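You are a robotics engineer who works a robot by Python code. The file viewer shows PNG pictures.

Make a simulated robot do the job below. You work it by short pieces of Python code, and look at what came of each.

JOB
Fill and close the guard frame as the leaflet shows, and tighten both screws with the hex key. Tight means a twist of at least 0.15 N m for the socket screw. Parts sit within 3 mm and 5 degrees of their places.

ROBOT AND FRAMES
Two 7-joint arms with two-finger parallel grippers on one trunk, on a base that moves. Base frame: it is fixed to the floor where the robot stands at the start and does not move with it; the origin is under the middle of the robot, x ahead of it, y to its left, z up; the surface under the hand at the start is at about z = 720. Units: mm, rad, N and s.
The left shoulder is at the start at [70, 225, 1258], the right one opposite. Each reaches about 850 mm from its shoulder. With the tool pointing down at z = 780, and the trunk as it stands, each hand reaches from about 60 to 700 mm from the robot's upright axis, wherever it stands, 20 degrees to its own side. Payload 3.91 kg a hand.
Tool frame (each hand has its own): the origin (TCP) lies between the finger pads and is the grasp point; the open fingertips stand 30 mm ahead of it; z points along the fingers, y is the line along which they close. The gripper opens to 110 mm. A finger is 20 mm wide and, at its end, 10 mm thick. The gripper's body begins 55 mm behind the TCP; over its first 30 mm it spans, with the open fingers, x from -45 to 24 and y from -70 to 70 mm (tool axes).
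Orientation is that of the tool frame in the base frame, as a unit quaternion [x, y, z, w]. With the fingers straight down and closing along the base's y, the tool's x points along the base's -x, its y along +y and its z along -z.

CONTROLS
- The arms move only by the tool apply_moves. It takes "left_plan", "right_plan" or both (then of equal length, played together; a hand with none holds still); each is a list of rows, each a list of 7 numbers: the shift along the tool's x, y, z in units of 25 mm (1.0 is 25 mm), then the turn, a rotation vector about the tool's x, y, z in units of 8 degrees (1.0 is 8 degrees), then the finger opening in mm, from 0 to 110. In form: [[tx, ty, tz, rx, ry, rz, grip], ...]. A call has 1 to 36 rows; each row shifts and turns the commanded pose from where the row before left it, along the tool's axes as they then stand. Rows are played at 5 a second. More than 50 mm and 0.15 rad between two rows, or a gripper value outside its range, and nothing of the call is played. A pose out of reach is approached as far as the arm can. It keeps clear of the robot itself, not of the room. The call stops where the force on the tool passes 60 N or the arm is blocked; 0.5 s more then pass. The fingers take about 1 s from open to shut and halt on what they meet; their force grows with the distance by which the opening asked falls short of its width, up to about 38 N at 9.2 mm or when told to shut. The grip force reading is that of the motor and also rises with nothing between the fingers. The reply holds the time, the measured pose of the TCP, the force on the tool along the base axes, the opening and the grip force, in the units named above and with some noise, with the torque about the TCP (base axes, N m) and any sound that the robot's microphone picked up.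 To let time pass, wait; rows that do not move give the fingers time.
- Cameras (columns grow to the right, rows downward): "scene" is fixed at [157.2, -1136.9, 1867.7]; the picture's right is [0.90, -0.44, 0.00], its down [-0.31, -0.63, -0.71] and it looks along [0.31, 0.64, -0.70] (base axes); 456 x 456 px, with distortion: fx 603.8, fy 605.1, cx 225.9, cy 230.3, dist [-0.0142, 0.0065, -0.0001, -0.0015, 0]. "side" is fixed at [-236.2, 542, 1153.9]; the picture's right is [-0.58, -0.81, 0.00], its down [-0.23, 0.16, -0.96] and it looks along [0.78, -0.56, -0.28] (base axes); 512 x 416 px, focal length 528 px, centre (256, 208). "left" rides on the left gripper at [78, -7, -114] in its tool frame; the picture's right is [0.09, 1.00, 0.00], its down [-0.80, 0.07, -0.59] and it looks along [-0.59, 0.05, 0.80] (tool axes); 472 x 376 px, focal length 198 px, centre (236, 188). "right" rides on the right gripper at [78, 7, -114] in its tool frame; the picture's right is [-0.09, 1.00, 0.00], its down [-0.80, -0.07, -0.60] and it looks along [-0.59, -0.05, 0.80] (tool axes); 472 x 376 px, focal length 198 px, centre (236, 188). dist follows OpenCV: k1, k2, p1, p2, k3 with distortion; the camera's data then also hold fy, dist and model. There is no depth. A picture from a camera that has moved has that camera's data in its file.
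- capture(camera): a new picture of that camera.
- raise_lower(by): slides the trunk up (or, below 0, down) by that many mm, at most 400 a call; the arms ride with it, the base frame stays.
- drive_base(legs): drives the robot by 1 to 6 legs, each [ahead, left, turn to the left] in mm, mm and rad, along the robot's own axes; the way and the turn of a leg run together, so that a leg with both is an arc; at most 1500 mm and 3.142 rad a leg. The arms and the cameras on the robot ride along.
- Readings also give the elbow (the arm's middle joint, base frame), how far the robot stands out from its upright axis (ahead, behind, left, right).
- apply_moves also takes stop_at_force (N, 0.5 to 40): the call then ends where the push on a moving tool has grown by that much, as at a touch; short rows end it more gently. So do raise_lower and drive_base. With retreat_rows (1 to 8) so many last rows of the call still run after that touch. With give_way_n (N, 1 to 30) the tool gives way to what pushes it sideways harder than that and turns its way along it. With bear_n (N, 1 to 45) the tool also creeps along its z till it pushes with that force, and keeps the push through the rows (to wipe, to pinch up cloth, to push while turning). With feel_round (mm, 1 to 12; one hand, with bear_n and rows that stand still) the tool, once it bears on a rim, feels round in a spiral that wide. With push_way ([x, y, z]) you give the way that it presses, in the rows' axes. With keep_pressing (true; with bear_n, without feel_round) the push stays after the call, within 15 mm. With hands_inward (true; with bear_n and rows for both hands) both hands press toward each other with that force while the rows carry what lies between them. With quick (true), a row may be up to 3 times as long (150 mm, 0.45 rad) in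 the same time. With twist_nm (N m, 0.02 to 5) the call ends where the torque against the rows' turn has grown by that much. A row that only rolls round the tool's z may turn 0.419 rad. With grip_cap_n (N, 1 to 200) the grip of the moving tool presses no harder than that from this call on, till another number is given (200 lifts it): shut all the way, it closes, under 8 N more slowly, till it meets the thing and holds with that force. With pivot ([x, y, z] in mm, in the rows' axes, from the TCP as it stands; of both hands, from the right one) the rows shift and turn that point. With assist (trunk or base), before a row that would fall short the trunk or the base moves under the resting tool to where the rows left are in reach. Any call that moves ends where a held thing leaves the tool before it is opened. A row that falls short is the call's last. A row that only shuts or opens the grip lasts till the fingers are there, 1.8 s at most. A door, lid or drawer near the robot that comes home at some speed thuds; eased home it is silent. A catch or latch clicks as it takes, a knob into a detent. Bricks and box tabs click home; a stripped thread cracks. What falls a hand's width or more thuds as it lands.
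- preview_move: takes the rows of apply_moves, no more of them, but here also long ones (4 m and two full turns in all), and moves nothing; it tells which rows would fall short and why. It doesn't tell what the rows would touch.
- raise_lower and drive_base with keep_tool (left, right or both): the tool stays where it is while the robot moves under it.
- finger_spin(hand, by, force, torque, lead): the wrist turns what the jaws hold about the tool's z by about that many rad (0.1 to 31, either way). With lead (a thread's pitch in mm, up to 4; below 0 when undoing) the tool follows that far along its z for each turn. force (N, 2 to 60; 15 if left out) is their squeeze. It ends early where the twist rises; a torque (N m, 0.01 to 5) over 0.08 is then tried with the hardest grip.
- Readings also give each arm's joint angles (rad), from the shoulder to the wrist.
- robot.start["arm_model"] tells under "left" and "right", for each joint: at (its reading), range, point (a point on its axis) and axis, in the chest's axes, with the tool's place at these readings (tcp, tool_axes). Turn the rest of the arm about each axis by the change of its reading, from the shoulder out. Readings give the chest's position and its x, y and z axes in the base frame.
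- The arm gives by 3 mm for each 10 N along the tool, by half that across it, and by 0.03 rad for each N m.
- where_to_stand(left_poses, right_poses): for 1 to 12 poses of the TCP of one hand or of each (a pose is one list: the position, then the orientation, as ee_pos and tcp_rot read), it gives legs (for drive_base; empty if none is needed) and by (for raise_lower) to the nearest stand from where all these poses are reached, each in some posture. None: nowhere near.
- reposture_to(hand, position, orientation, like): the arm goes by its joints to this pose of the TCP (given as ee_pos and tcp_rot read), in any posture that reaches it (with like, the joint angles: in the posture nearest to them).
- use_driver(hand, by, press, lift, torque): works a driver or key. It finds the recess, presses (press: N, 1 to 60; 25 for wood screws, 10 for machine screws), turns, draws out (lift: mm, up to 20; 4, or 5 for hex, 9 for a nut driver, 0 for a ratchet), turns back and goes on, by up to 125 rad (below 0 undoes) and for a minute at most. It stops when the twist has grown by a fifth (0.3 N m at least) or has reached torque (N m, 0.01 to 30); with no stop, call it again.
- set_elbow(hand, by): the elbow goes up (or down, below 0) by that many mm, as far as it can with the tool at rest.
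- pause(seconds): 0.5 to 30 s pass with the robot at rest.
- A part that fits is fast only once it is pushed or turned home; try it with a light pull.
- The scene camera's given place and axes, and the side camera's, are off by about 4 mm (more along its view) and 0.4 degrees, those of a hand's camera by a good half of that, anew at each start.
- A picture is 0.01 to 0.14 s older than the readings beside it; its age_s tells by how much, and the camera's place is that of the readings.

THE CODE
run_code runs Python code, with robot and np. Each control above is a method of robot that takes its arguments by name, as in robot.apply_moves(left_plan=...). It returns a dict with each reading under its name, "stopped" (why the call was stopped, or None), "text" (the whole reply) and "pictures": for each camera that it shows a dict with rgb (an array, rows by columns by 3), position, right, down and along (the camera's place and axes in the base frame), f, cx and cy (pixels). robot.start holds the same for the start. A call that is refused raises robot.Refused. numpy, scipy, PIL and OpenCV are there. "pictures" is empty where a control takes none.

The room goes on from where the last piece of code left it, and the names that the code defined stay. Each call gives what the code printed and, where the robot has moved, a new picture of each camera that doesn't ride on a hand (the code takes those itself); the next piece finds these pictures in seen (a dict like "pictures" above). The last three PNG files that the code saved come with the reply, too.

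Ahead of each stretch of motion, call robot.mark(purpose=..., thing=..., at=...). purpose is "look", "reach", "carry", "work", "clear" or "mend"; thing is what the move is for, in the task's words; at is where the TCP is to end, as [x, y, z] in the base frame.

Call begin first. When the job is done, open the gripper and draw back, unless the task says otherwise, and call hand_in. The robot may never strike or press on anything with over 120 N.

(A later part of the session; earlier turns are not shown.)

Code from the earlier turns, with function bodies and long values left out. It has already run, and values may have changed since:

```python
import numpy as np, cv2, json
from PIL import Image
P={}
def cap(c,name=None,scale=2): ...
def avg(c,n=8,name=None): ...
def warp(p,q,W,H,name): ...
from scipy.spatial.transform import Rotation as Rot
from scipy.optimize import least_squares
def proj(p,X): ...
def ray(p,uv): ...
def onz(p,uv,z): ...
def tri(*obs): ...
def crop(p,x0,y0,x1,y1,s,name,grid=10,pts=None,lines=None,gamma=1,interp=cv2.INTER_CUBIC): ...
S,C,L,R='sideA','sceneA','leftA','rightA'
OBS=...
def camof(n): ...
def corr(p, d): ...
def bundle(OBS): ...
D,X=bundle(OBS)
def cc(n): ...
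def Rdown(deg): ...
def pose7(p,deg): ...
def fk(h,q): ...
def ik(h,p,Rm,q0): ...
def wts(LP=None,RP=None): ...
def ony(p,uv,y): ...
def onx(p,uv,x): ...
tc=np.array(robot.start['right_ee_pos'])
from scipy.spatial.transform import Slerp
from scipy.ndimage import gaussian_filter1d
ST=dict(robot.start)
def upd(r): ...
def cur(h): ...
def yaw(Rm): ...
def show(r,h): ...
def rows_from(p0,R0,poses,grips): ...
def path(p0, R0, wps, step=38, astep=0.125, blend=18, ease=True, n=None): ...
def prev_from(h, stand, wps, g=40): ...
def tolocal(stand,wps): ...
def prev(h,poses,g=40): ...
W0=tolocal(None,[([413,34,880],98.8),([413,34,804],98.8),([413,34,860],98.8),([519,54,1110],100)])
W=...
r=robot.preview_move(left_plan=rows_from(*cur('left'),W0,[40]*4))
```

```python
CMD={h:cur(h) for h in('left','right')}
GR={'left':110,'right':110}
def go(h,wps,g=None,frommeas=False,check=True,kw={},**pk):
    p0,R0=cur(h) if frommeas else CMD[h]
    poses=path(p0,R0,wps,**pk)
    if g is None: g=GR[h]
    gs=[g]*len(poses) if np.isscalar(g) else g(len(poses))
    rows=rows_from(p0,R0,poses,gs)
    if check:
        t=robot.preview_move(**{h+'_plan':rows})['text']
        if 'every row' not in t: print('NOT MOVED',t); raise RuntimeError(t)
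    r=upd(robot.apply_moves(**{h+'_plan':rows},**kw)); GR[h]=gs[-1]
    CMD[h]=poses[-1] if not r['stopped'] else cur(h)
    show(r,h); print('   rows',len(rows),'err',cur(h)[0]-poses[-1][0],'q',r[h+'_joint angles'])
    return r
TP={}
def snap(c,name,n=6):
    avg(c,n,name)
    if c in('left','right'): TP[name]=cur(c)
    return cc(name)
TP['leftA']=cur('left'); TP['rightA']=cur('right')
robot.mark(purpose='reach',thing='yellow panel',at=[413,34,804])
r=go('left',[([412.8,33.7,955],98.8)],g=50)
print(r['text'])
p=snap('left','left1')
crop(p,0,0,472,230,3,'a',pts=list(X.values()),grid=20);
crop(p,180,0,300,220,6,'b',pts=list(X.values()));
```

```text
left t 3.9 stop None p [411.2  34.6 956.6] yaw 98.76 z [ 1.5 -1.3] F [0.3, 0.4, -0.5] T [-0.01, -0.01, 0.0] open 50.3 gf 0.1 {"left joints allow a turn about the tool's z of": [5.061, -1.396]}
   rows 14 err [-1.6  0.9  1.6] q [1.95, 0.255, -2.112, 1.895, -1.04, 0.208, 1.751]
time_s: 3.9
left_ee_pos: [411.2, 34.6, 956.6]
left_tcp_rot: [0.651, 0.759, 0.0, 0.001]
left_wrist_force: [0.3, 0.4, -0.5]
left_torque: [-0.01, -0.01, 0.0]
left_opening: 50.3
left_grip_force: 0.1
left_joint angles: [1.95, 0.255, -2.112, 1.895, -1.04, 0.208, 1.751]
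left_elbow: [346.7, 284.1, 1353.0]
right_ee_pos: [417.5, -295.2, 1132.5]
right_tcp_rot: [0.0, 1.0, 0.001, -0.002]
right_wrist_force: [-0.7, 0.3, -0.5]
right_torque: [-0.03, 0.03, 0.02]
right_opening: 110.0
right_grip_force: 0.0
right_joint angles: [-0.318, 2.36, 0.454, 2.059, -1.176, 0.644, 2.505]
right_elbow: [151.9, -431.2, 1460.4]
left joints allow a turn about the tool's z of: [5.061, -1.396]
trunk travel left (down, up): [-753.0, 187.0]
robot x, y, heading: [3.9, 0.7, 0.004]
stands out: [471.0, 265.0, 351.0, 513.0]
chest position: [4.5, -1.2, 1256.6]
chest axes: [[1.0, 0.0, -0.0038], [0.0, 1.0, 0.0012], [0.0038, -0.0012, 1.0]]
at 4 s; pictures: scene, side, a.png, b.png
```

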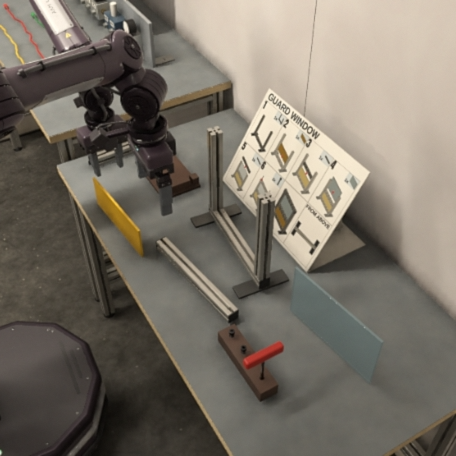

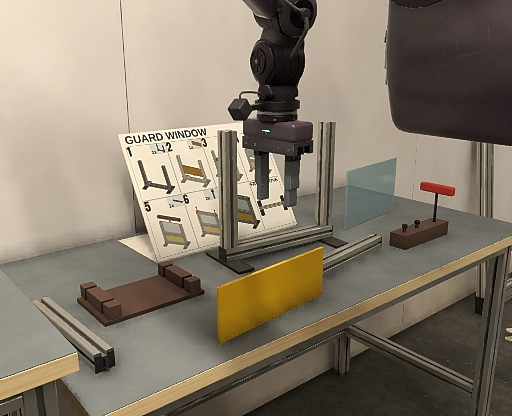

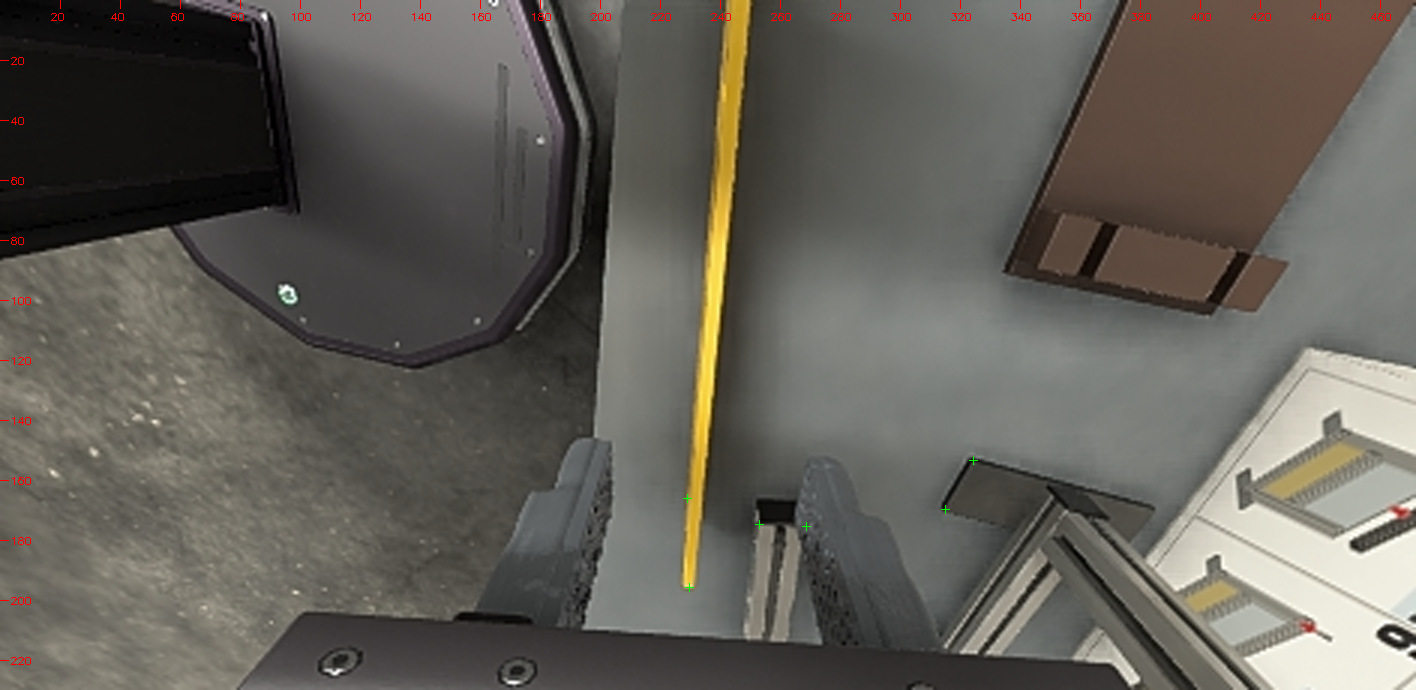

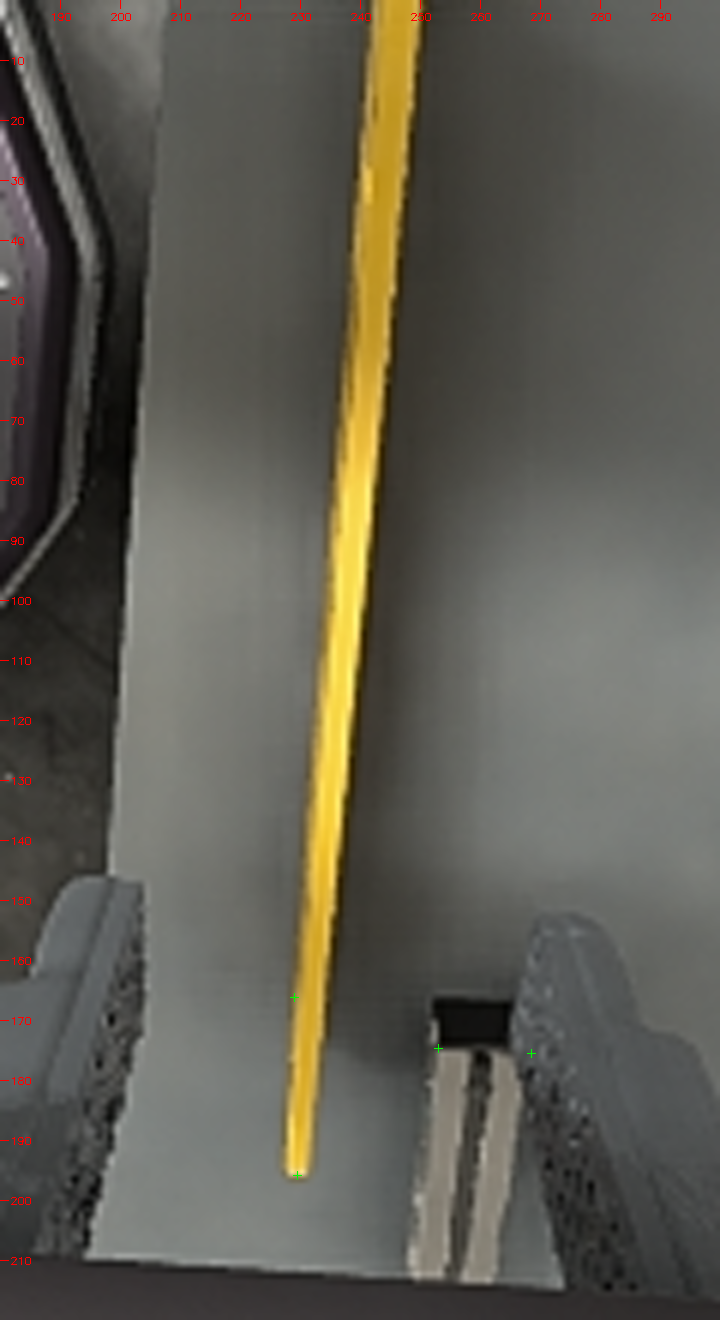

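```python
from scipy.ndimage import map_coordinates
def edge(p,a,b,w=2.0,n=None,sign=0,ch=None):
    a=np.array(a,float); b=np.array(b,float); Ln=np.linalg.norm(b-a); t=(b-a)/Ln; nn=np.array([-t[1],t[0]])
    im=p['rgb'].astype(float); im=im.mean(2) if ch is None else im@np.array(ch,float)
    n=n or max(3,int(Ln)); o=np.arange(-w-1,w+1.01,.1); out=[]
    for s in np.linspace(0,1,n):
        c=a+(b-a)*s; q=c+o[:,None]*nn
        v=map_coordinates(im,[q[:,1]-.5,q[:,0]-.5],order=1,mode='nearest'); g=gaussian_filter1d(v,4,order=1)
        g=np.abs(g) if sign==0 else sign*g
        i=10+np.argmax(g[10:-10]); out.append((s,o[i],g[i]))
    out=np.array(out)
    f=least_squares(lambda k:k[0]+k[1]*out[:,0]-out[:,1],[0,0],loss='soft_l1',f_scale=.2).x
    return a+f[0]*nn,b+(f[0]+f[1])*nn,np.std(f[0]+f[1]*out[:,0]-out[:,1])
p=cc('left1')
for a,b in (((250,3),(232.3,190)),((242,3),(229.3,160))):
    e=edge(p,a,b,ch=(1,0,-1)); A,B=onz(p,e[0],814.7),onz(p,e[1],814.7); d=A-B
    T=Rdown(98.8); print(e,A,B,np.degrees(np.arctan2(d[1],d[0])),T.T@(A-[412.8,33.7,814.7]),T.T@(B-[412.8,33.7,814.7]))
print(T.T@(onz(p,(229.5,196),814.7)-[412.8,33.7,814.7]))
for i in range(3):
    q=robot.capture(camera='left')['pictures']['left']; print(q['position'],q['along']*1000)
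pp,Rm=cur('left'); print(Rm.T@(P['left1']['position']-pp), TP['leftA'][1].T@(P['leftA']['position']-TP['leftA'][0]))
```

```text
(array([250.12,   3.01]), array([231.93, 189.96]), np.float64(0.1682194704123205)) [399.58 140.13 814.7 ] [433.23 -78.68 814.7 ] 98.74419867345178 [107.2    3.22   0.  ] [-114.18    3.      0.  ]
(array([242.21,   3.02]), array([229.95, 160.05]), np.float64(0.17938872198267367)) [392.36 138.34 814.7 ] [418.13 -26.7  814.7 ] 98.87626604094712 [106.54  -4.19   0.  ] [-60.5   -3.97   0.  ]
[-126.91   -0.02    0.  ]
[ 392.7  110.  1068.6] [ 143.2 -578.5 -803. ]
[ 392.7  110.  1068.6] [ 143.2 -578.5 -803. ]
[ 392.7  110.  1068.6] [ 143.2 -578.5 -803. ]
[  77.17   -6.66 -112.13] [  77.67   -6.37 -113.37]
at 4 s; pictures: none, as the robot has not moved
```

```python
r=go('left',[([412.9,33.2,804],98.8)],g=24)
def grip(h,g,n=1,**kw):
    r=upd(robot.apply_moves(**{h+'_plan':[[0,0,0,0,0,0,g]]*n},**kw)); GR[h]=g; show(r,h); return r
e=cur('left')[0]-CMD['left'][0]
if np.linalg.norm(e[:2])<2.5:
    r=grip('left',0)
p=snap('left','left2')
pp,Rm=cur('left'); print(Rm.T@(P['left2']['position']-pp), TP['rightA'][1].T@(P['rightA']['position']-TP['rightA'][0]))
crop(p,0,0,472,230,3,'a',pts=list(X.values()),grid=20);
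p=snap('side','side2'); crop(p,195,170,345,350,6,'b',pts=list(X.values()));
```

```text
left t 5.6 stop None p [412.2  33.9 803.6] yaw 98.76 z [0. 0.] F [0.2, 0.5, -0.4] T [-0.01, 0.03, -0.02] open 24.2 gf 0.1 {"left joints allow a turn about the tool's z of": [4.712, -1.571]}
   rows 6 err [-0.7  0.7 -0.4] q [1.571, 0.161, -2.231, 1.623, -0.911, -0.035, 1.604]
left t 6.3 stop None p [412.1  33.4 804. ] yaw 98.76 z [0. 0.] F [0.0, 0.0, 0.1] T [-0.02, 0.01, 0.0] open 5.5 gf 37.7 {'left_mean force': [-0.11, -0.11, 0.05], 'right_mean force': [-0.01, 0.13, -0.17], "left joints allow a turn about the tool's z of": [4.712, -1.571]}
[  77.49   -7.79 -113.8 ] [  77.06    7.53 -113.88]
at 6 s; pictures: scene, side, a.png, b.png
```

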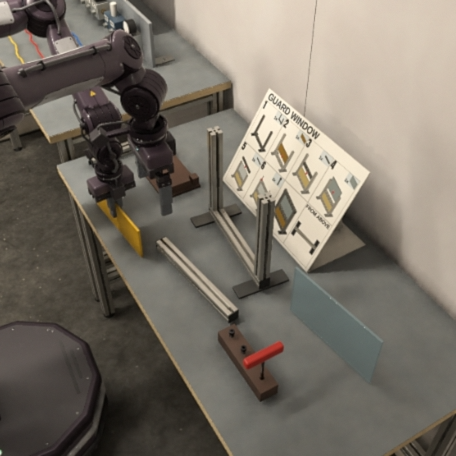

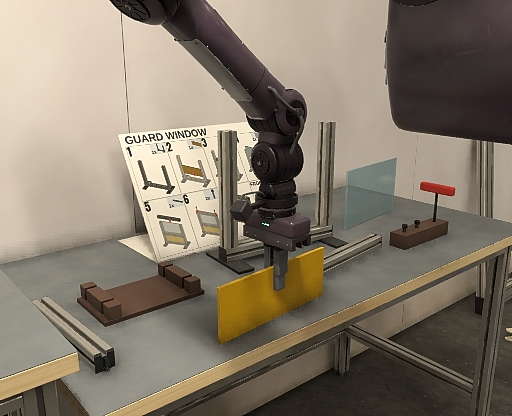

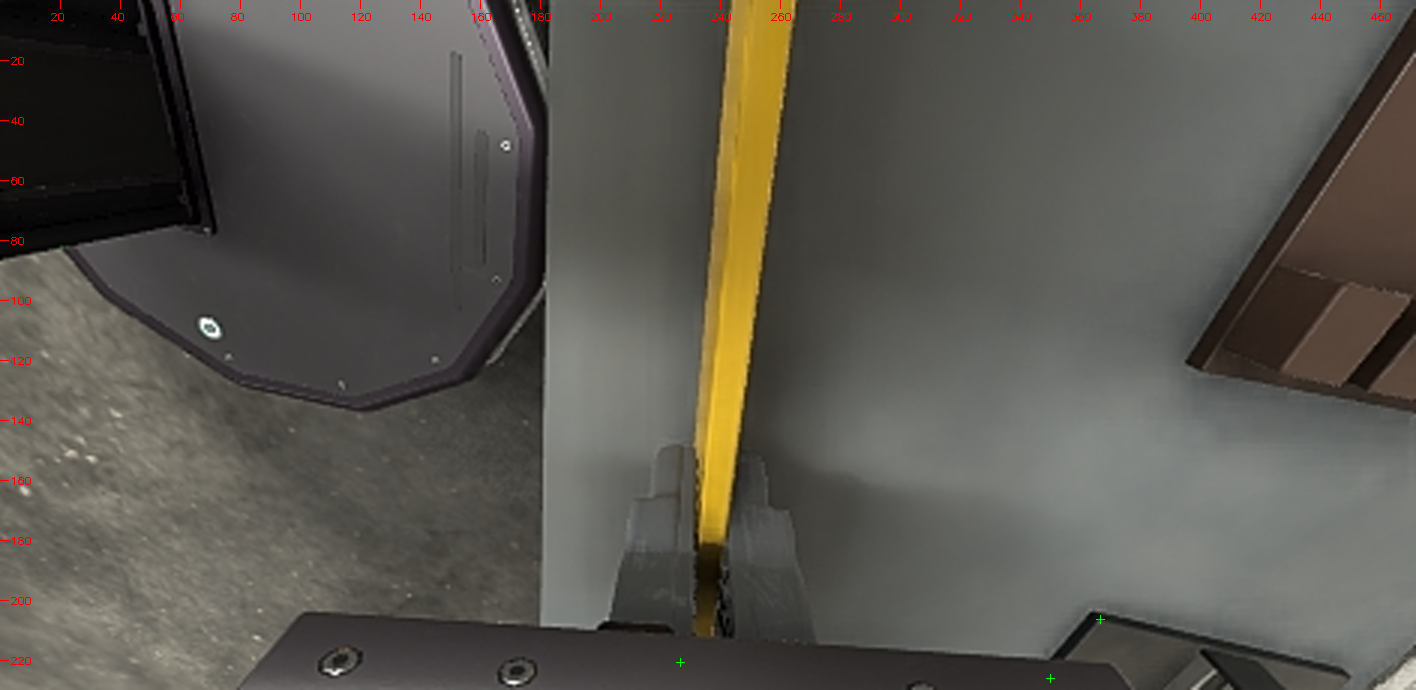

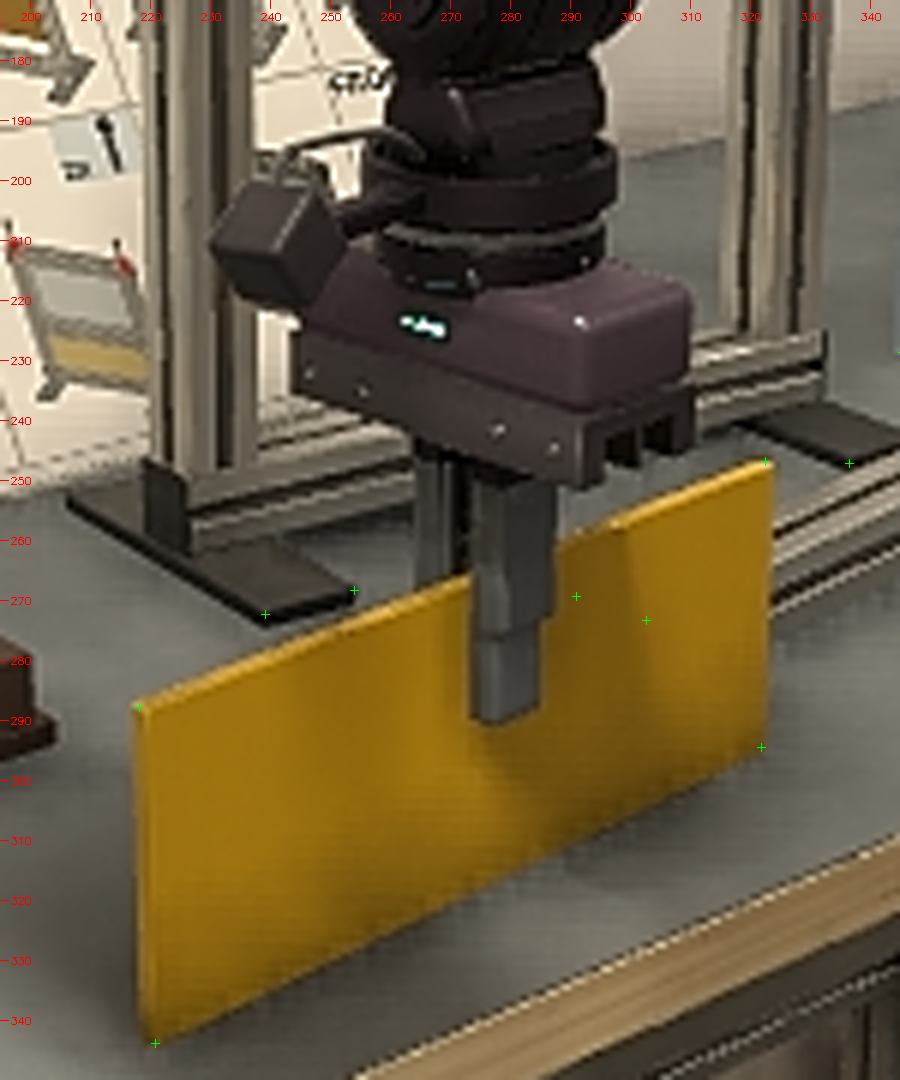

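```python
for i in range(2):
    r=upd(robot.pause(seconds=.5)); q=robot.capture(camera='left')['pictures']['left']; print(r['left_ee_pos'],r['left_tcp_rot'],q['position'],q['along']*1000,q['right']*1000,r['chest position'])
print(P['left2']['position'],P['left2']['along']*1000)
crop(cc('left1'),240,55,472,230,6,'a');
crop(cc('left2'),330,80,472,240,8,'b');
crop(cc('sideA'),70,245,260,335,7,'c');
```

```text
[412.0, 33.4, 804.0] [0.651, 0.759, 0.0, 0.0] [392.6 108.8 917.8] [ 142.6 -576.2 -804.8] [970.7 240.4  -0.1] [5.2, -2.0, 1257.6]
[412.0, 33.4, 804.0] [0.651, 0.759, 0.0, 0.0] [392.6 108.8 917.8] [ 142.5 -576.2 -804.8] [970.7 240.4  -0.3] [5.2, -2.0, 1257.6]
[392.6 108.8 917.8] [ 142.7 -576.2 -804.8]
at 7 s; pictures: scene, side, a.png, b.png, c.png
```

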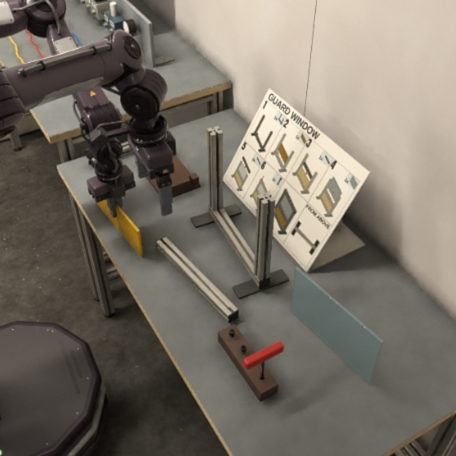

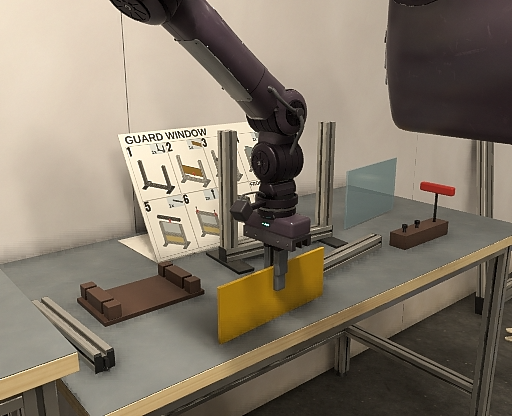

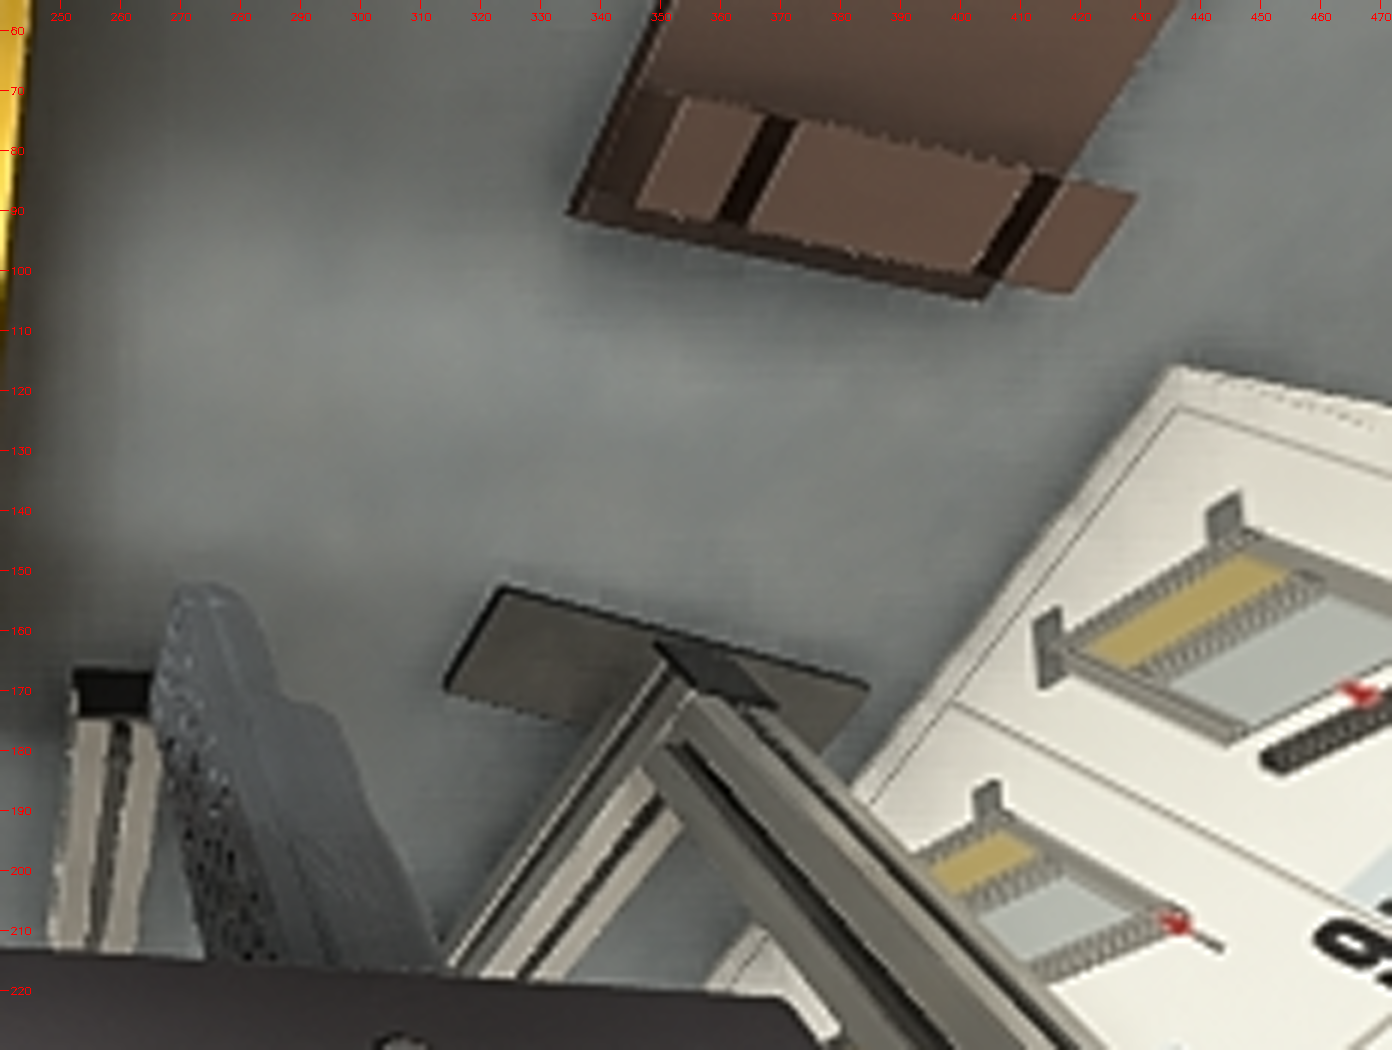

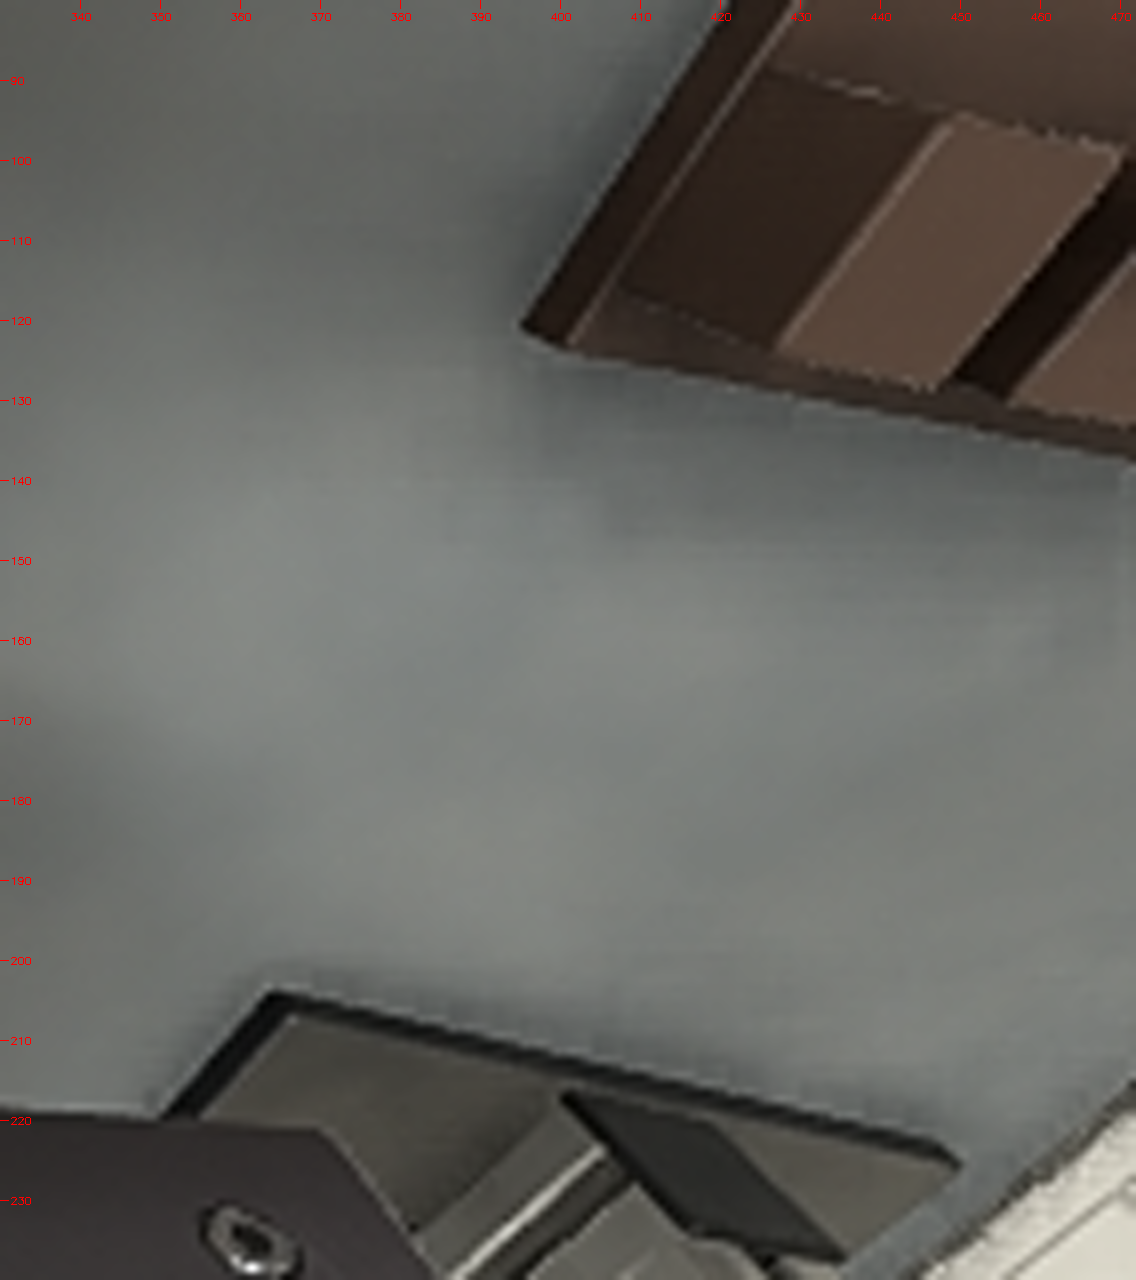

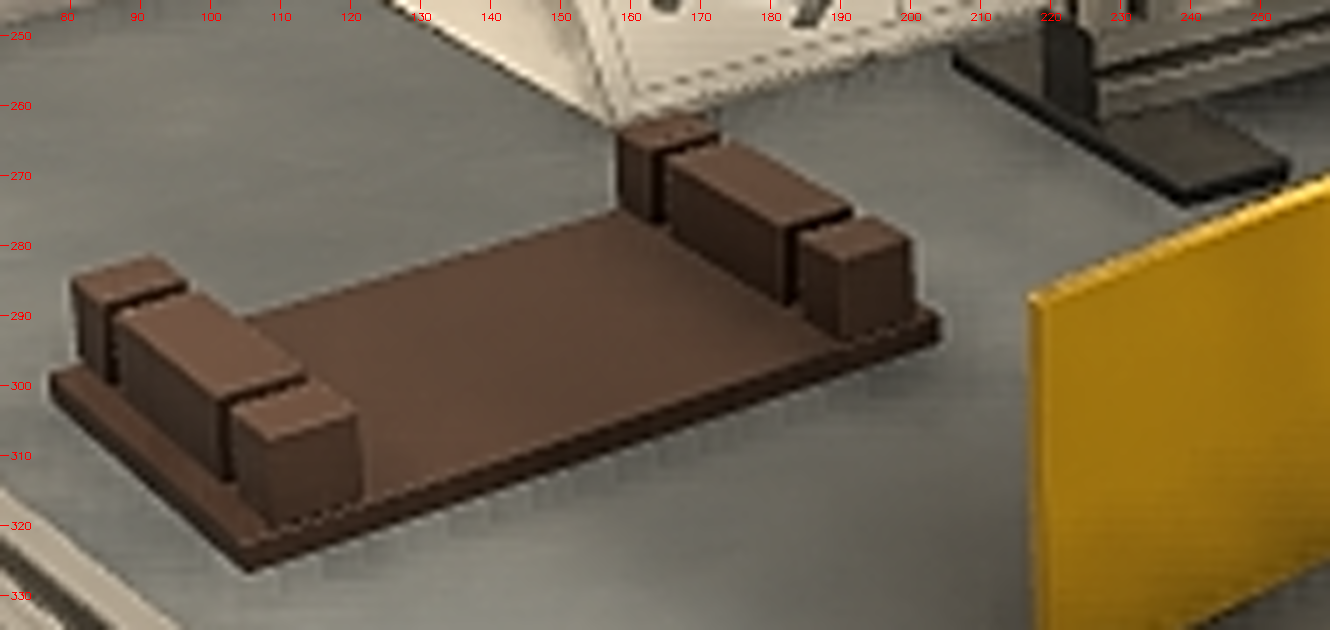

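```python
def add(k,n,uv): OBS.setdefault(k,{})[n]=tuple(uv)
def px(x0,y0,s): return lambda a,b:(x0+a/s,y0+b/s)
f=px(240,55,6)
add('fLL','left1',f(505,593)); add('fLR','left1',f(448,690)); add('fLB','left1',f(870,690)); add('tLF','left1',f(77,716)); add('yTR','left1',(229.5,196))
add('r1','left1',f(565,213)); add('r2','left1',f(636,207)); add('r3','left1',f(685,96)); add('r4','left1',f(1139,195)); add('r5','left1',f(1072,294))
f=px(330,80,8)
add('fLL','left2',f(292,1015)); add('fLB','left2',f(962,1167)); add('r1','left2',f(519,328)); add('r2','left2',f(775,350)); add('r3','left2',f(952,112))
f=px(70,245,7)
add('r1',S,f(941,338)); add('r2',S,f(912,238)); add('r3',S,f(841,260)); add('r4',S,f(617,131)); add('r5',S,f(690,114)); add('fLB',S,f(953,53))
f=px(220,0,7)
add('r1',L,f(101,757)); add('r2',L,f(121,782)); add('r3',L,f(189,784)); add('r4',L,f(173,1098)); add('r5',L,f(114,1097)); add('fLB',L,(1162/6,998/6))
f=px(300,30,7)
add('r1',R,f(560,692)); add('r2',R,f(633,717)); add('r3',R,f(696,710)); add('r4',R,f(605,987)); add('r5',R,f(553,992))
D,X=bundle(OBS)
for k in ['yTL','yTR','yBL','pL','pR','fLL','fLB','r1']: print(k,X[k])
a5=np.radians(5); 
def RCT(h):
    s=1 if h=='left' else -1; c=.8037; sn=np.sqrt(1-c*c)
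    al=np.array([-sn*np.cos(a5),s*sn*np.sin(a5),c]); ri=np.array([s*np.sin(a5),np.cos(a5),0]); return np.stack([ri,np.cross(al,ri),al],1),np.array([77.7,-s*6.8,-113.7])
def tcpc(h,p=None):
    p=p or robot.capture(camera=h)['pictures'][h]
    A=np.stack([p['right'],p['down'],p['along']],1); A=Rot.from_matrix(A).as_matrix(); B,c=RCT(h); Rm=A@B.T
    return p['position']-Rm@c,Rm
def ptc(h,p=None):
    a,b=tcpc(h,p); print('  by camera',a,'yaw %.2f'%yaw(b),'z',np.round(b[:2,2]*1000,1)); return a,b
for n in ['leftA','left1','left2','rightA']: ptc(camof(n),P[n]); print(TP[n][0],TP[n][1][:2,2]*1000)
robot.mark(purpose='carry',thing='yellow panel',at=[665,-173,832])
r=go('left',[([413,33.2,860],98.8),([519,45,1115],100)])
p=snap('left','left3'); ptc('left')
crop(p,0,0,472,230,3,'a',pts=list(X.values()),grid=20);
Image.fromarray(np.hstack([crop(cc('left2'),215,0,285,190,7,None),crop(p,215,0,285,190,7,None)])).save('b.png')
```

```text
rms 0.2552561548548915 [[ 0.48  0.89 -0.27  0.19  0.61  0.09]
 [-0.17  0.12 -0.39 -0.7   0.03  0.54]
 [-0.04  0.2   0.46 -0.05  0.47  0.04]
 [-0.1   0.2  -0.58  0.45 -0.17 -0.47]]
yTL [393.48 157.79 813.44]
yTR [432.05 -91.94 814.3 ]
yBL [390.05 156.95 719.17]
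pL [ 668.27  -39.32 1006.  ]
pR [ 661.73 -309.26 1005.91]
fLL [599.31 -18.88 724.26]
fLB [738.24 -22.63 723.37]
r1 [561.91  84.73 719.26]
  by camera [ 504.26   83.68 1127.54] yaw 180.03 z [-2.  -0.5]
[ 504.7   83.5 1128.2] [2. 2.]
  by camera [411.49  34.16 955.  ] yaw 98.82 z [ 1.4 -0.9]
[411.2  34.6 956.6] [ 1.52 -1.3 ]
  by camera [411.3   33.29 803.96] yaw 98.91 z [-0.4  1.8]
[412.1  33.4 804. ] [0. 0.]
  by camera [ 418.16 -294.61 1133.06] yaw 179.96 z [-3.   1.3]
[ 417.4 -295.2 1132.8] [-4.  2.]
left t 10.1 stop None p [ 518.5   46.9 1116.2] yaw 100.30 z [-2.8 -0.3] F [-0.4, -0.1, -2.2] T [0.02, -0.03, 0.01] open 5.5 gf 38.2 {"left joints allow a turn about the tool's z of": [4.712, -1.571]}
   rows 11 err [-0.5  1.9  1.2] q [2.22, 0.188, -2.108, 1.492, -1.227, 0.663, 1.424]
  by camera [ 519.75   46.1  1116.12] yaw 100.20 z [-3.5 -1.2]
at 10 s; pictures: scene, side, a.png, b.png
```

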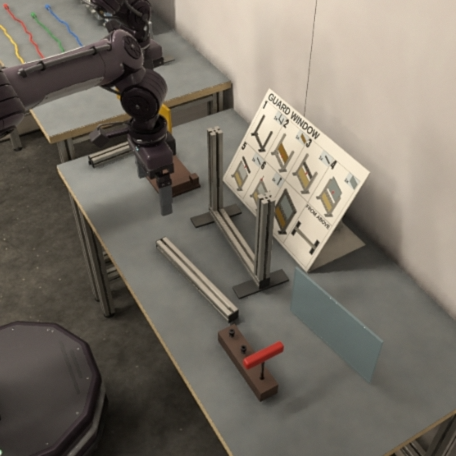

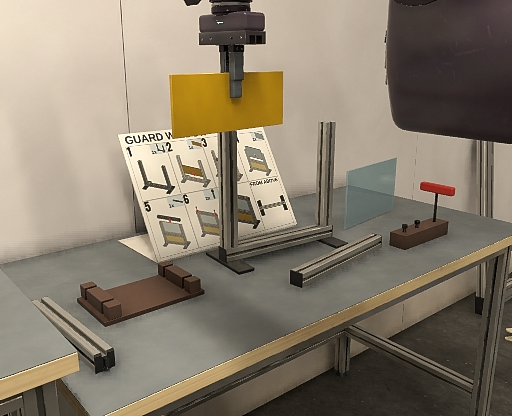

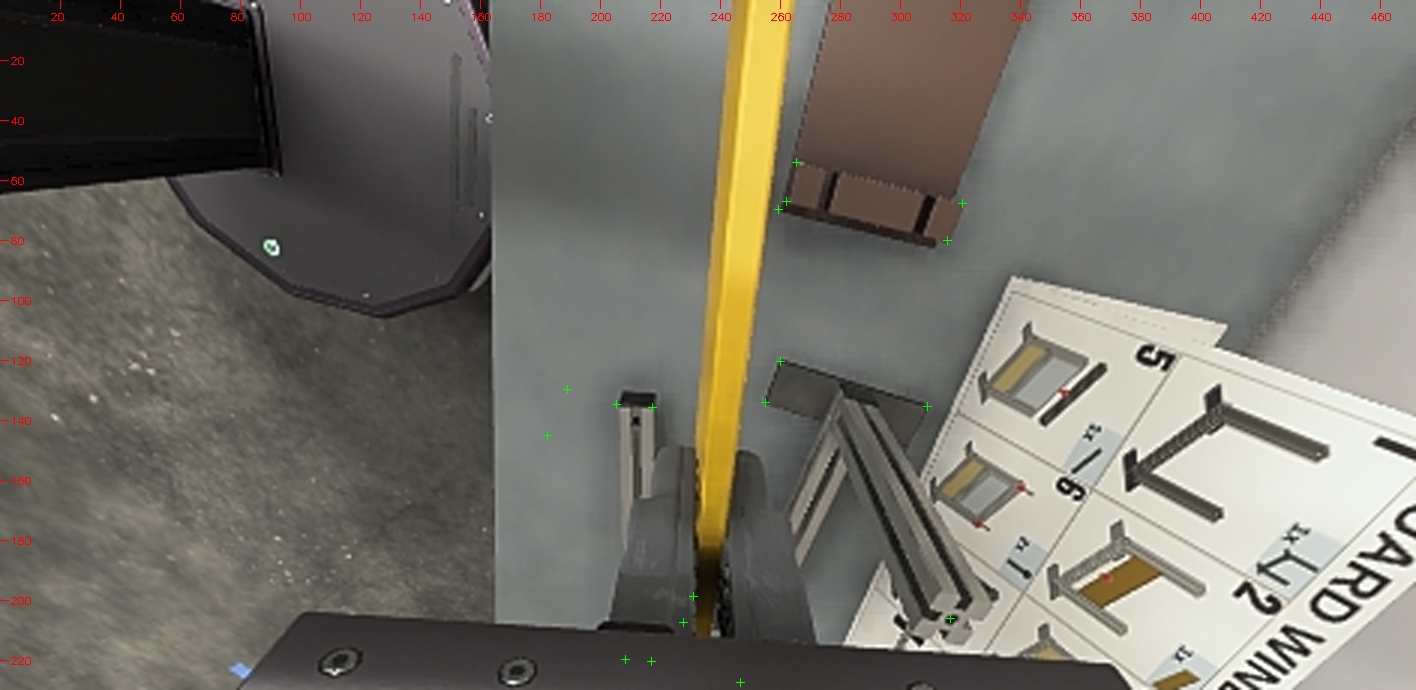

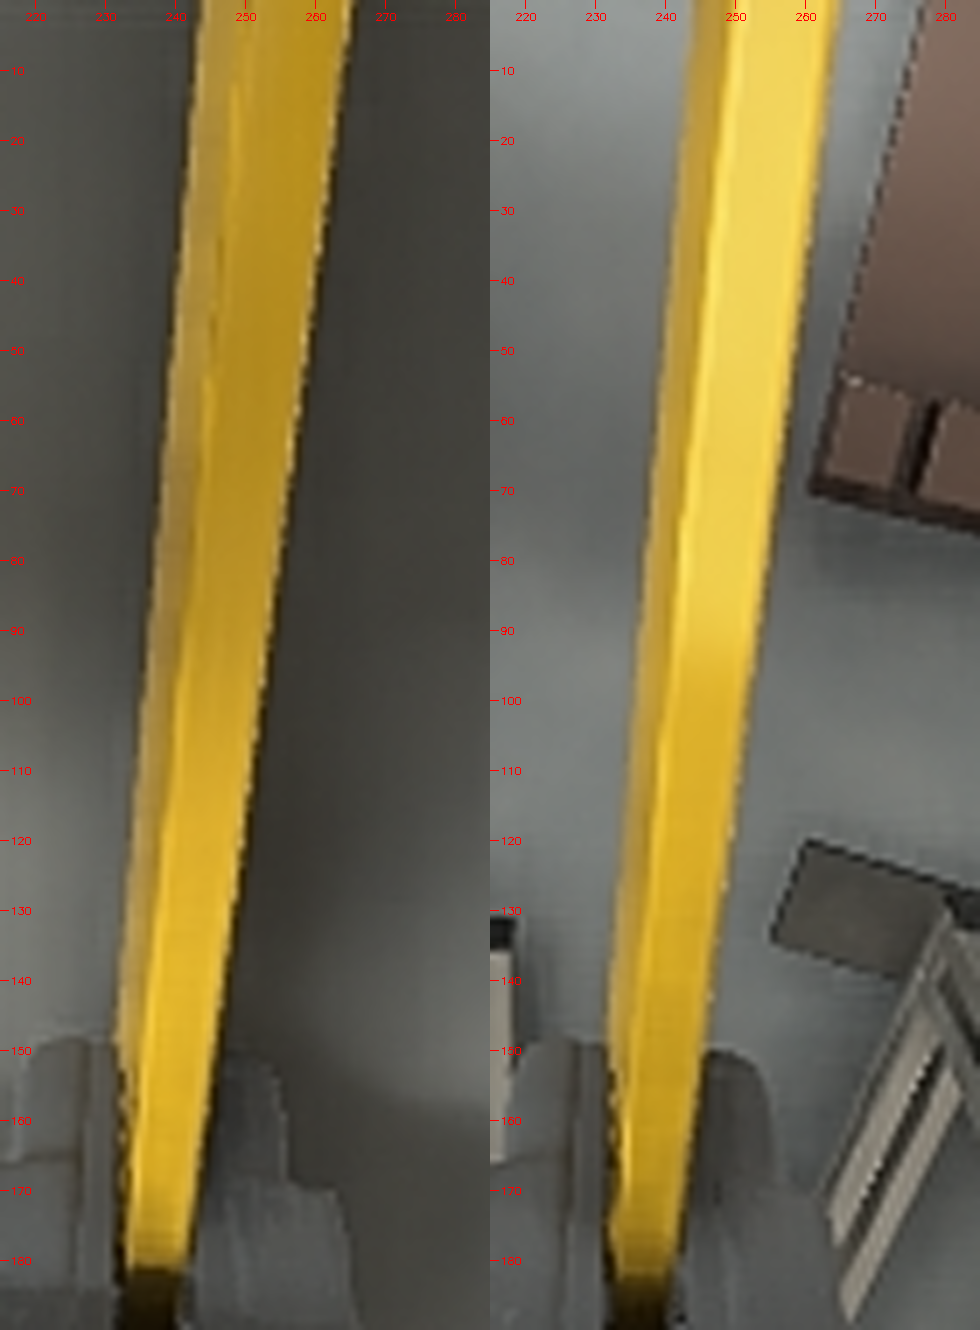

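```python
snap('side','side3'); snap('right','right3')
crop(cc('left3'),250,40,345,225,7,'b');
r=upd(robot.drive_base(legs=[[60,-86,-.092]])); show(r,'left'); print(r['robot x, y, heading'],r['chest position'])
CMD={h:cur(h) for h in('left','right')}
p=snap('left','left4'); ptc('left'); snap('right','right4'); snap('scene','scene4'); snap('side','side4')
crop(p,0,0,472,230,3,'a',pts=list(X.values()),grid=20);
crop(p,245,0,420,225,6,'c');
```

```text
left t 11.9 stop None p [ 576.7  -90.  1115.4] yaw 95.11 z [-2.8 -0.1] F [-0.7, 0.2, -2.5] T [-0.01, -0.02, -0.01] open 5.5 gf 38.5 {}
[54.4, -90.1, -0.091] [61.2, -90.9, 1258.3]
  by camera [ 576.51  -90.23 1115.75] yaw 95.00 z [-4.7  2.5]
at 12 s; pictures: scene, side, b.png, a.png, c.png
```

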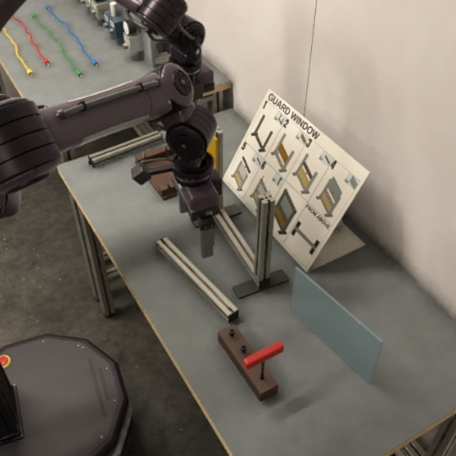

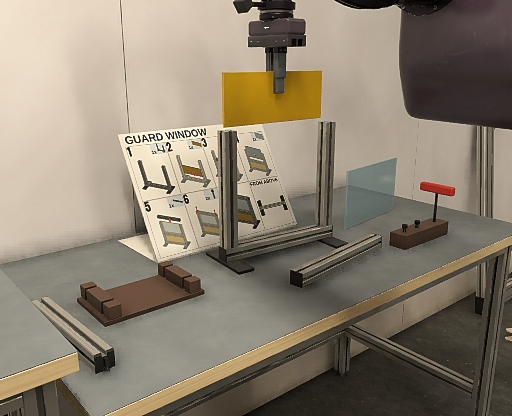

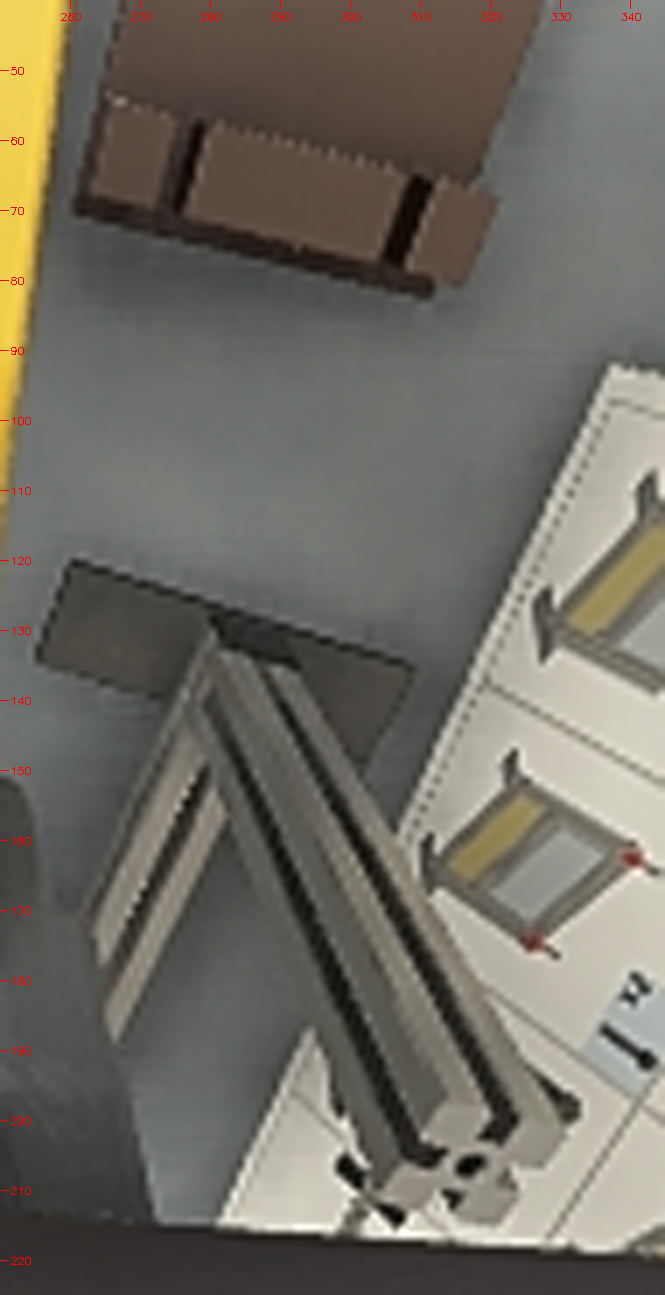

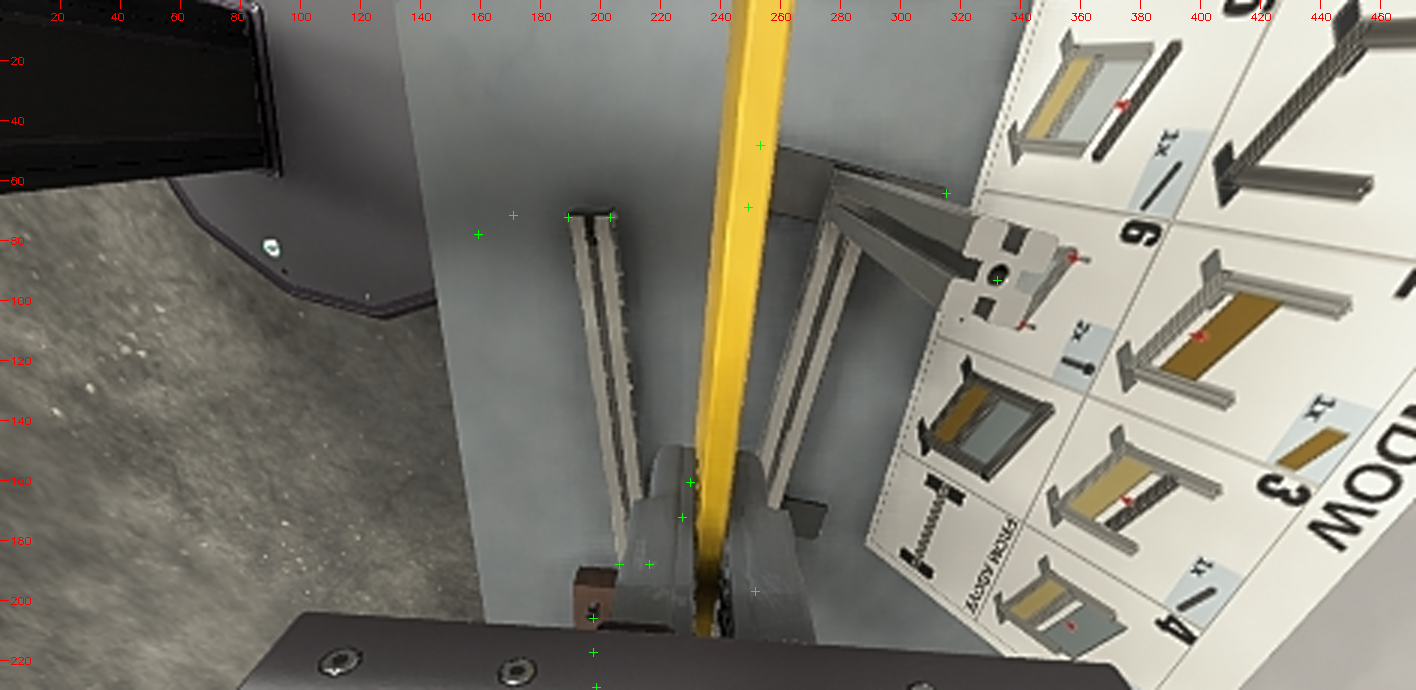

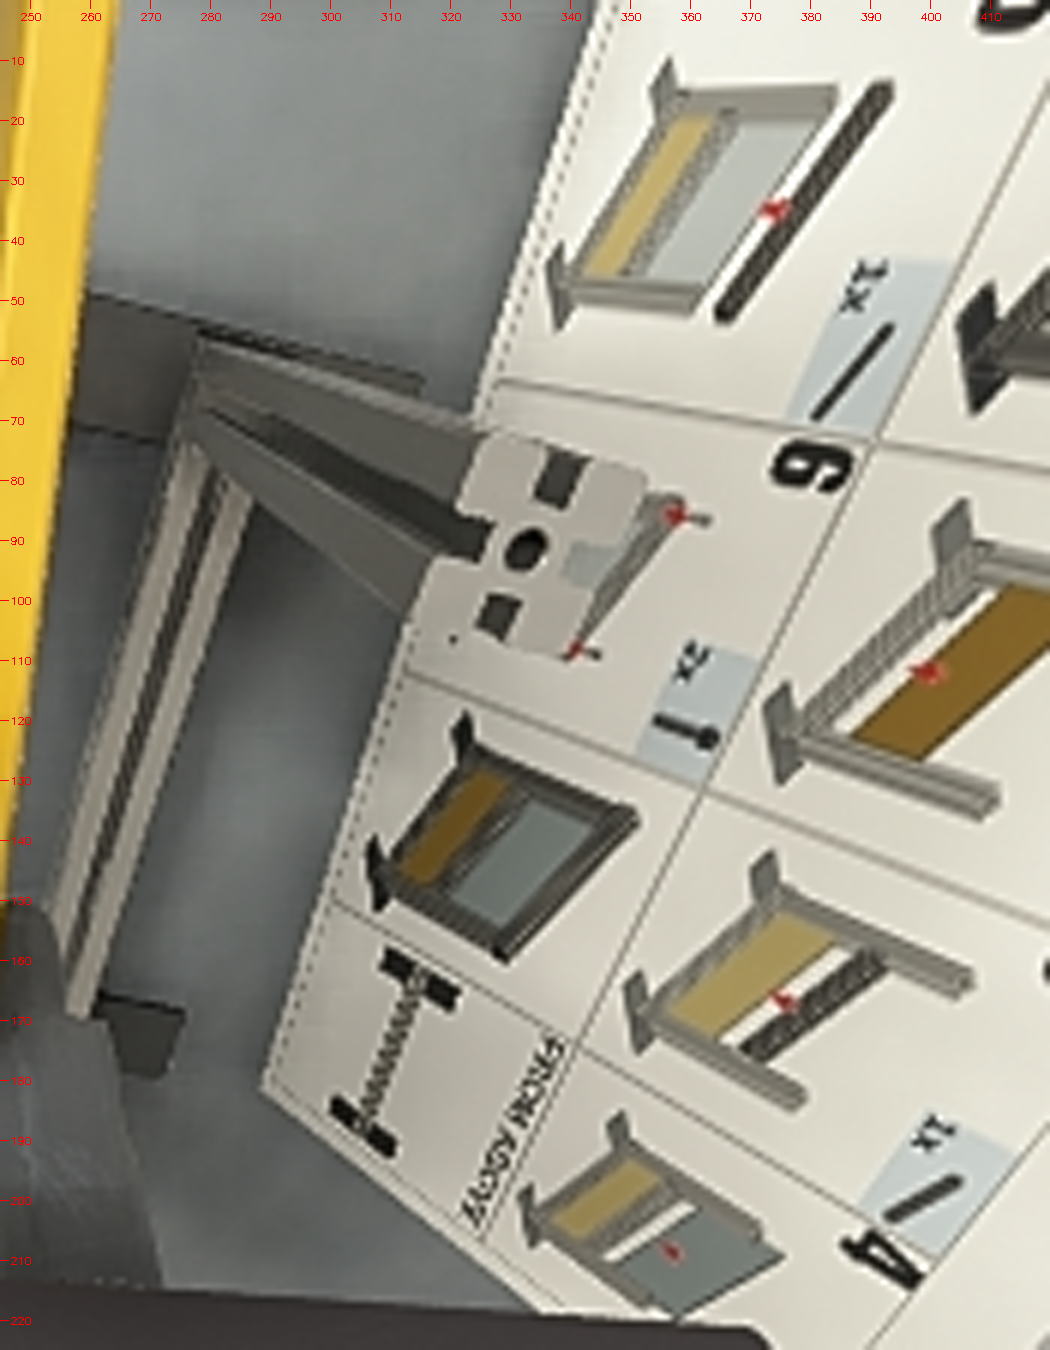

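```python
old=P['left4']
p=snap('left','left4'); ptc('left',old); ptc('left',P['left4'])
g=lambda p:cv2.cvtColor(p['rgb'][20:200,270:450],cv2.COLOR_RGB2GRAY).astype(np.float32)
print(cv2.phaseCorrelate(g(old),g(p)))
crop(p,300,60,365,120,16,'a',pts=list(X.values()));
snap('right','right4'); snap('scene','scene4'); snap('side','side4')
crop(cc('right4'),0,0,472,230,3,'b',pts=list(X.values()),grid=20);
crop(p,0,0,472,230,3,'c',pts=list(X.values()),grid=20);
```

```text
by camera [ 576.51  -90.23 1115.75] yaw 95.00 z [-4.7  2.5]
  by camera [ 576.51  -90.23 1115.75] yaw 95.00 z [-4.7  2.5]
((-0.0004714396367404561, -0.003952619172181926), 0.9996965435404837)
at 12 s; pictures: a.png, b.png, c.png
```

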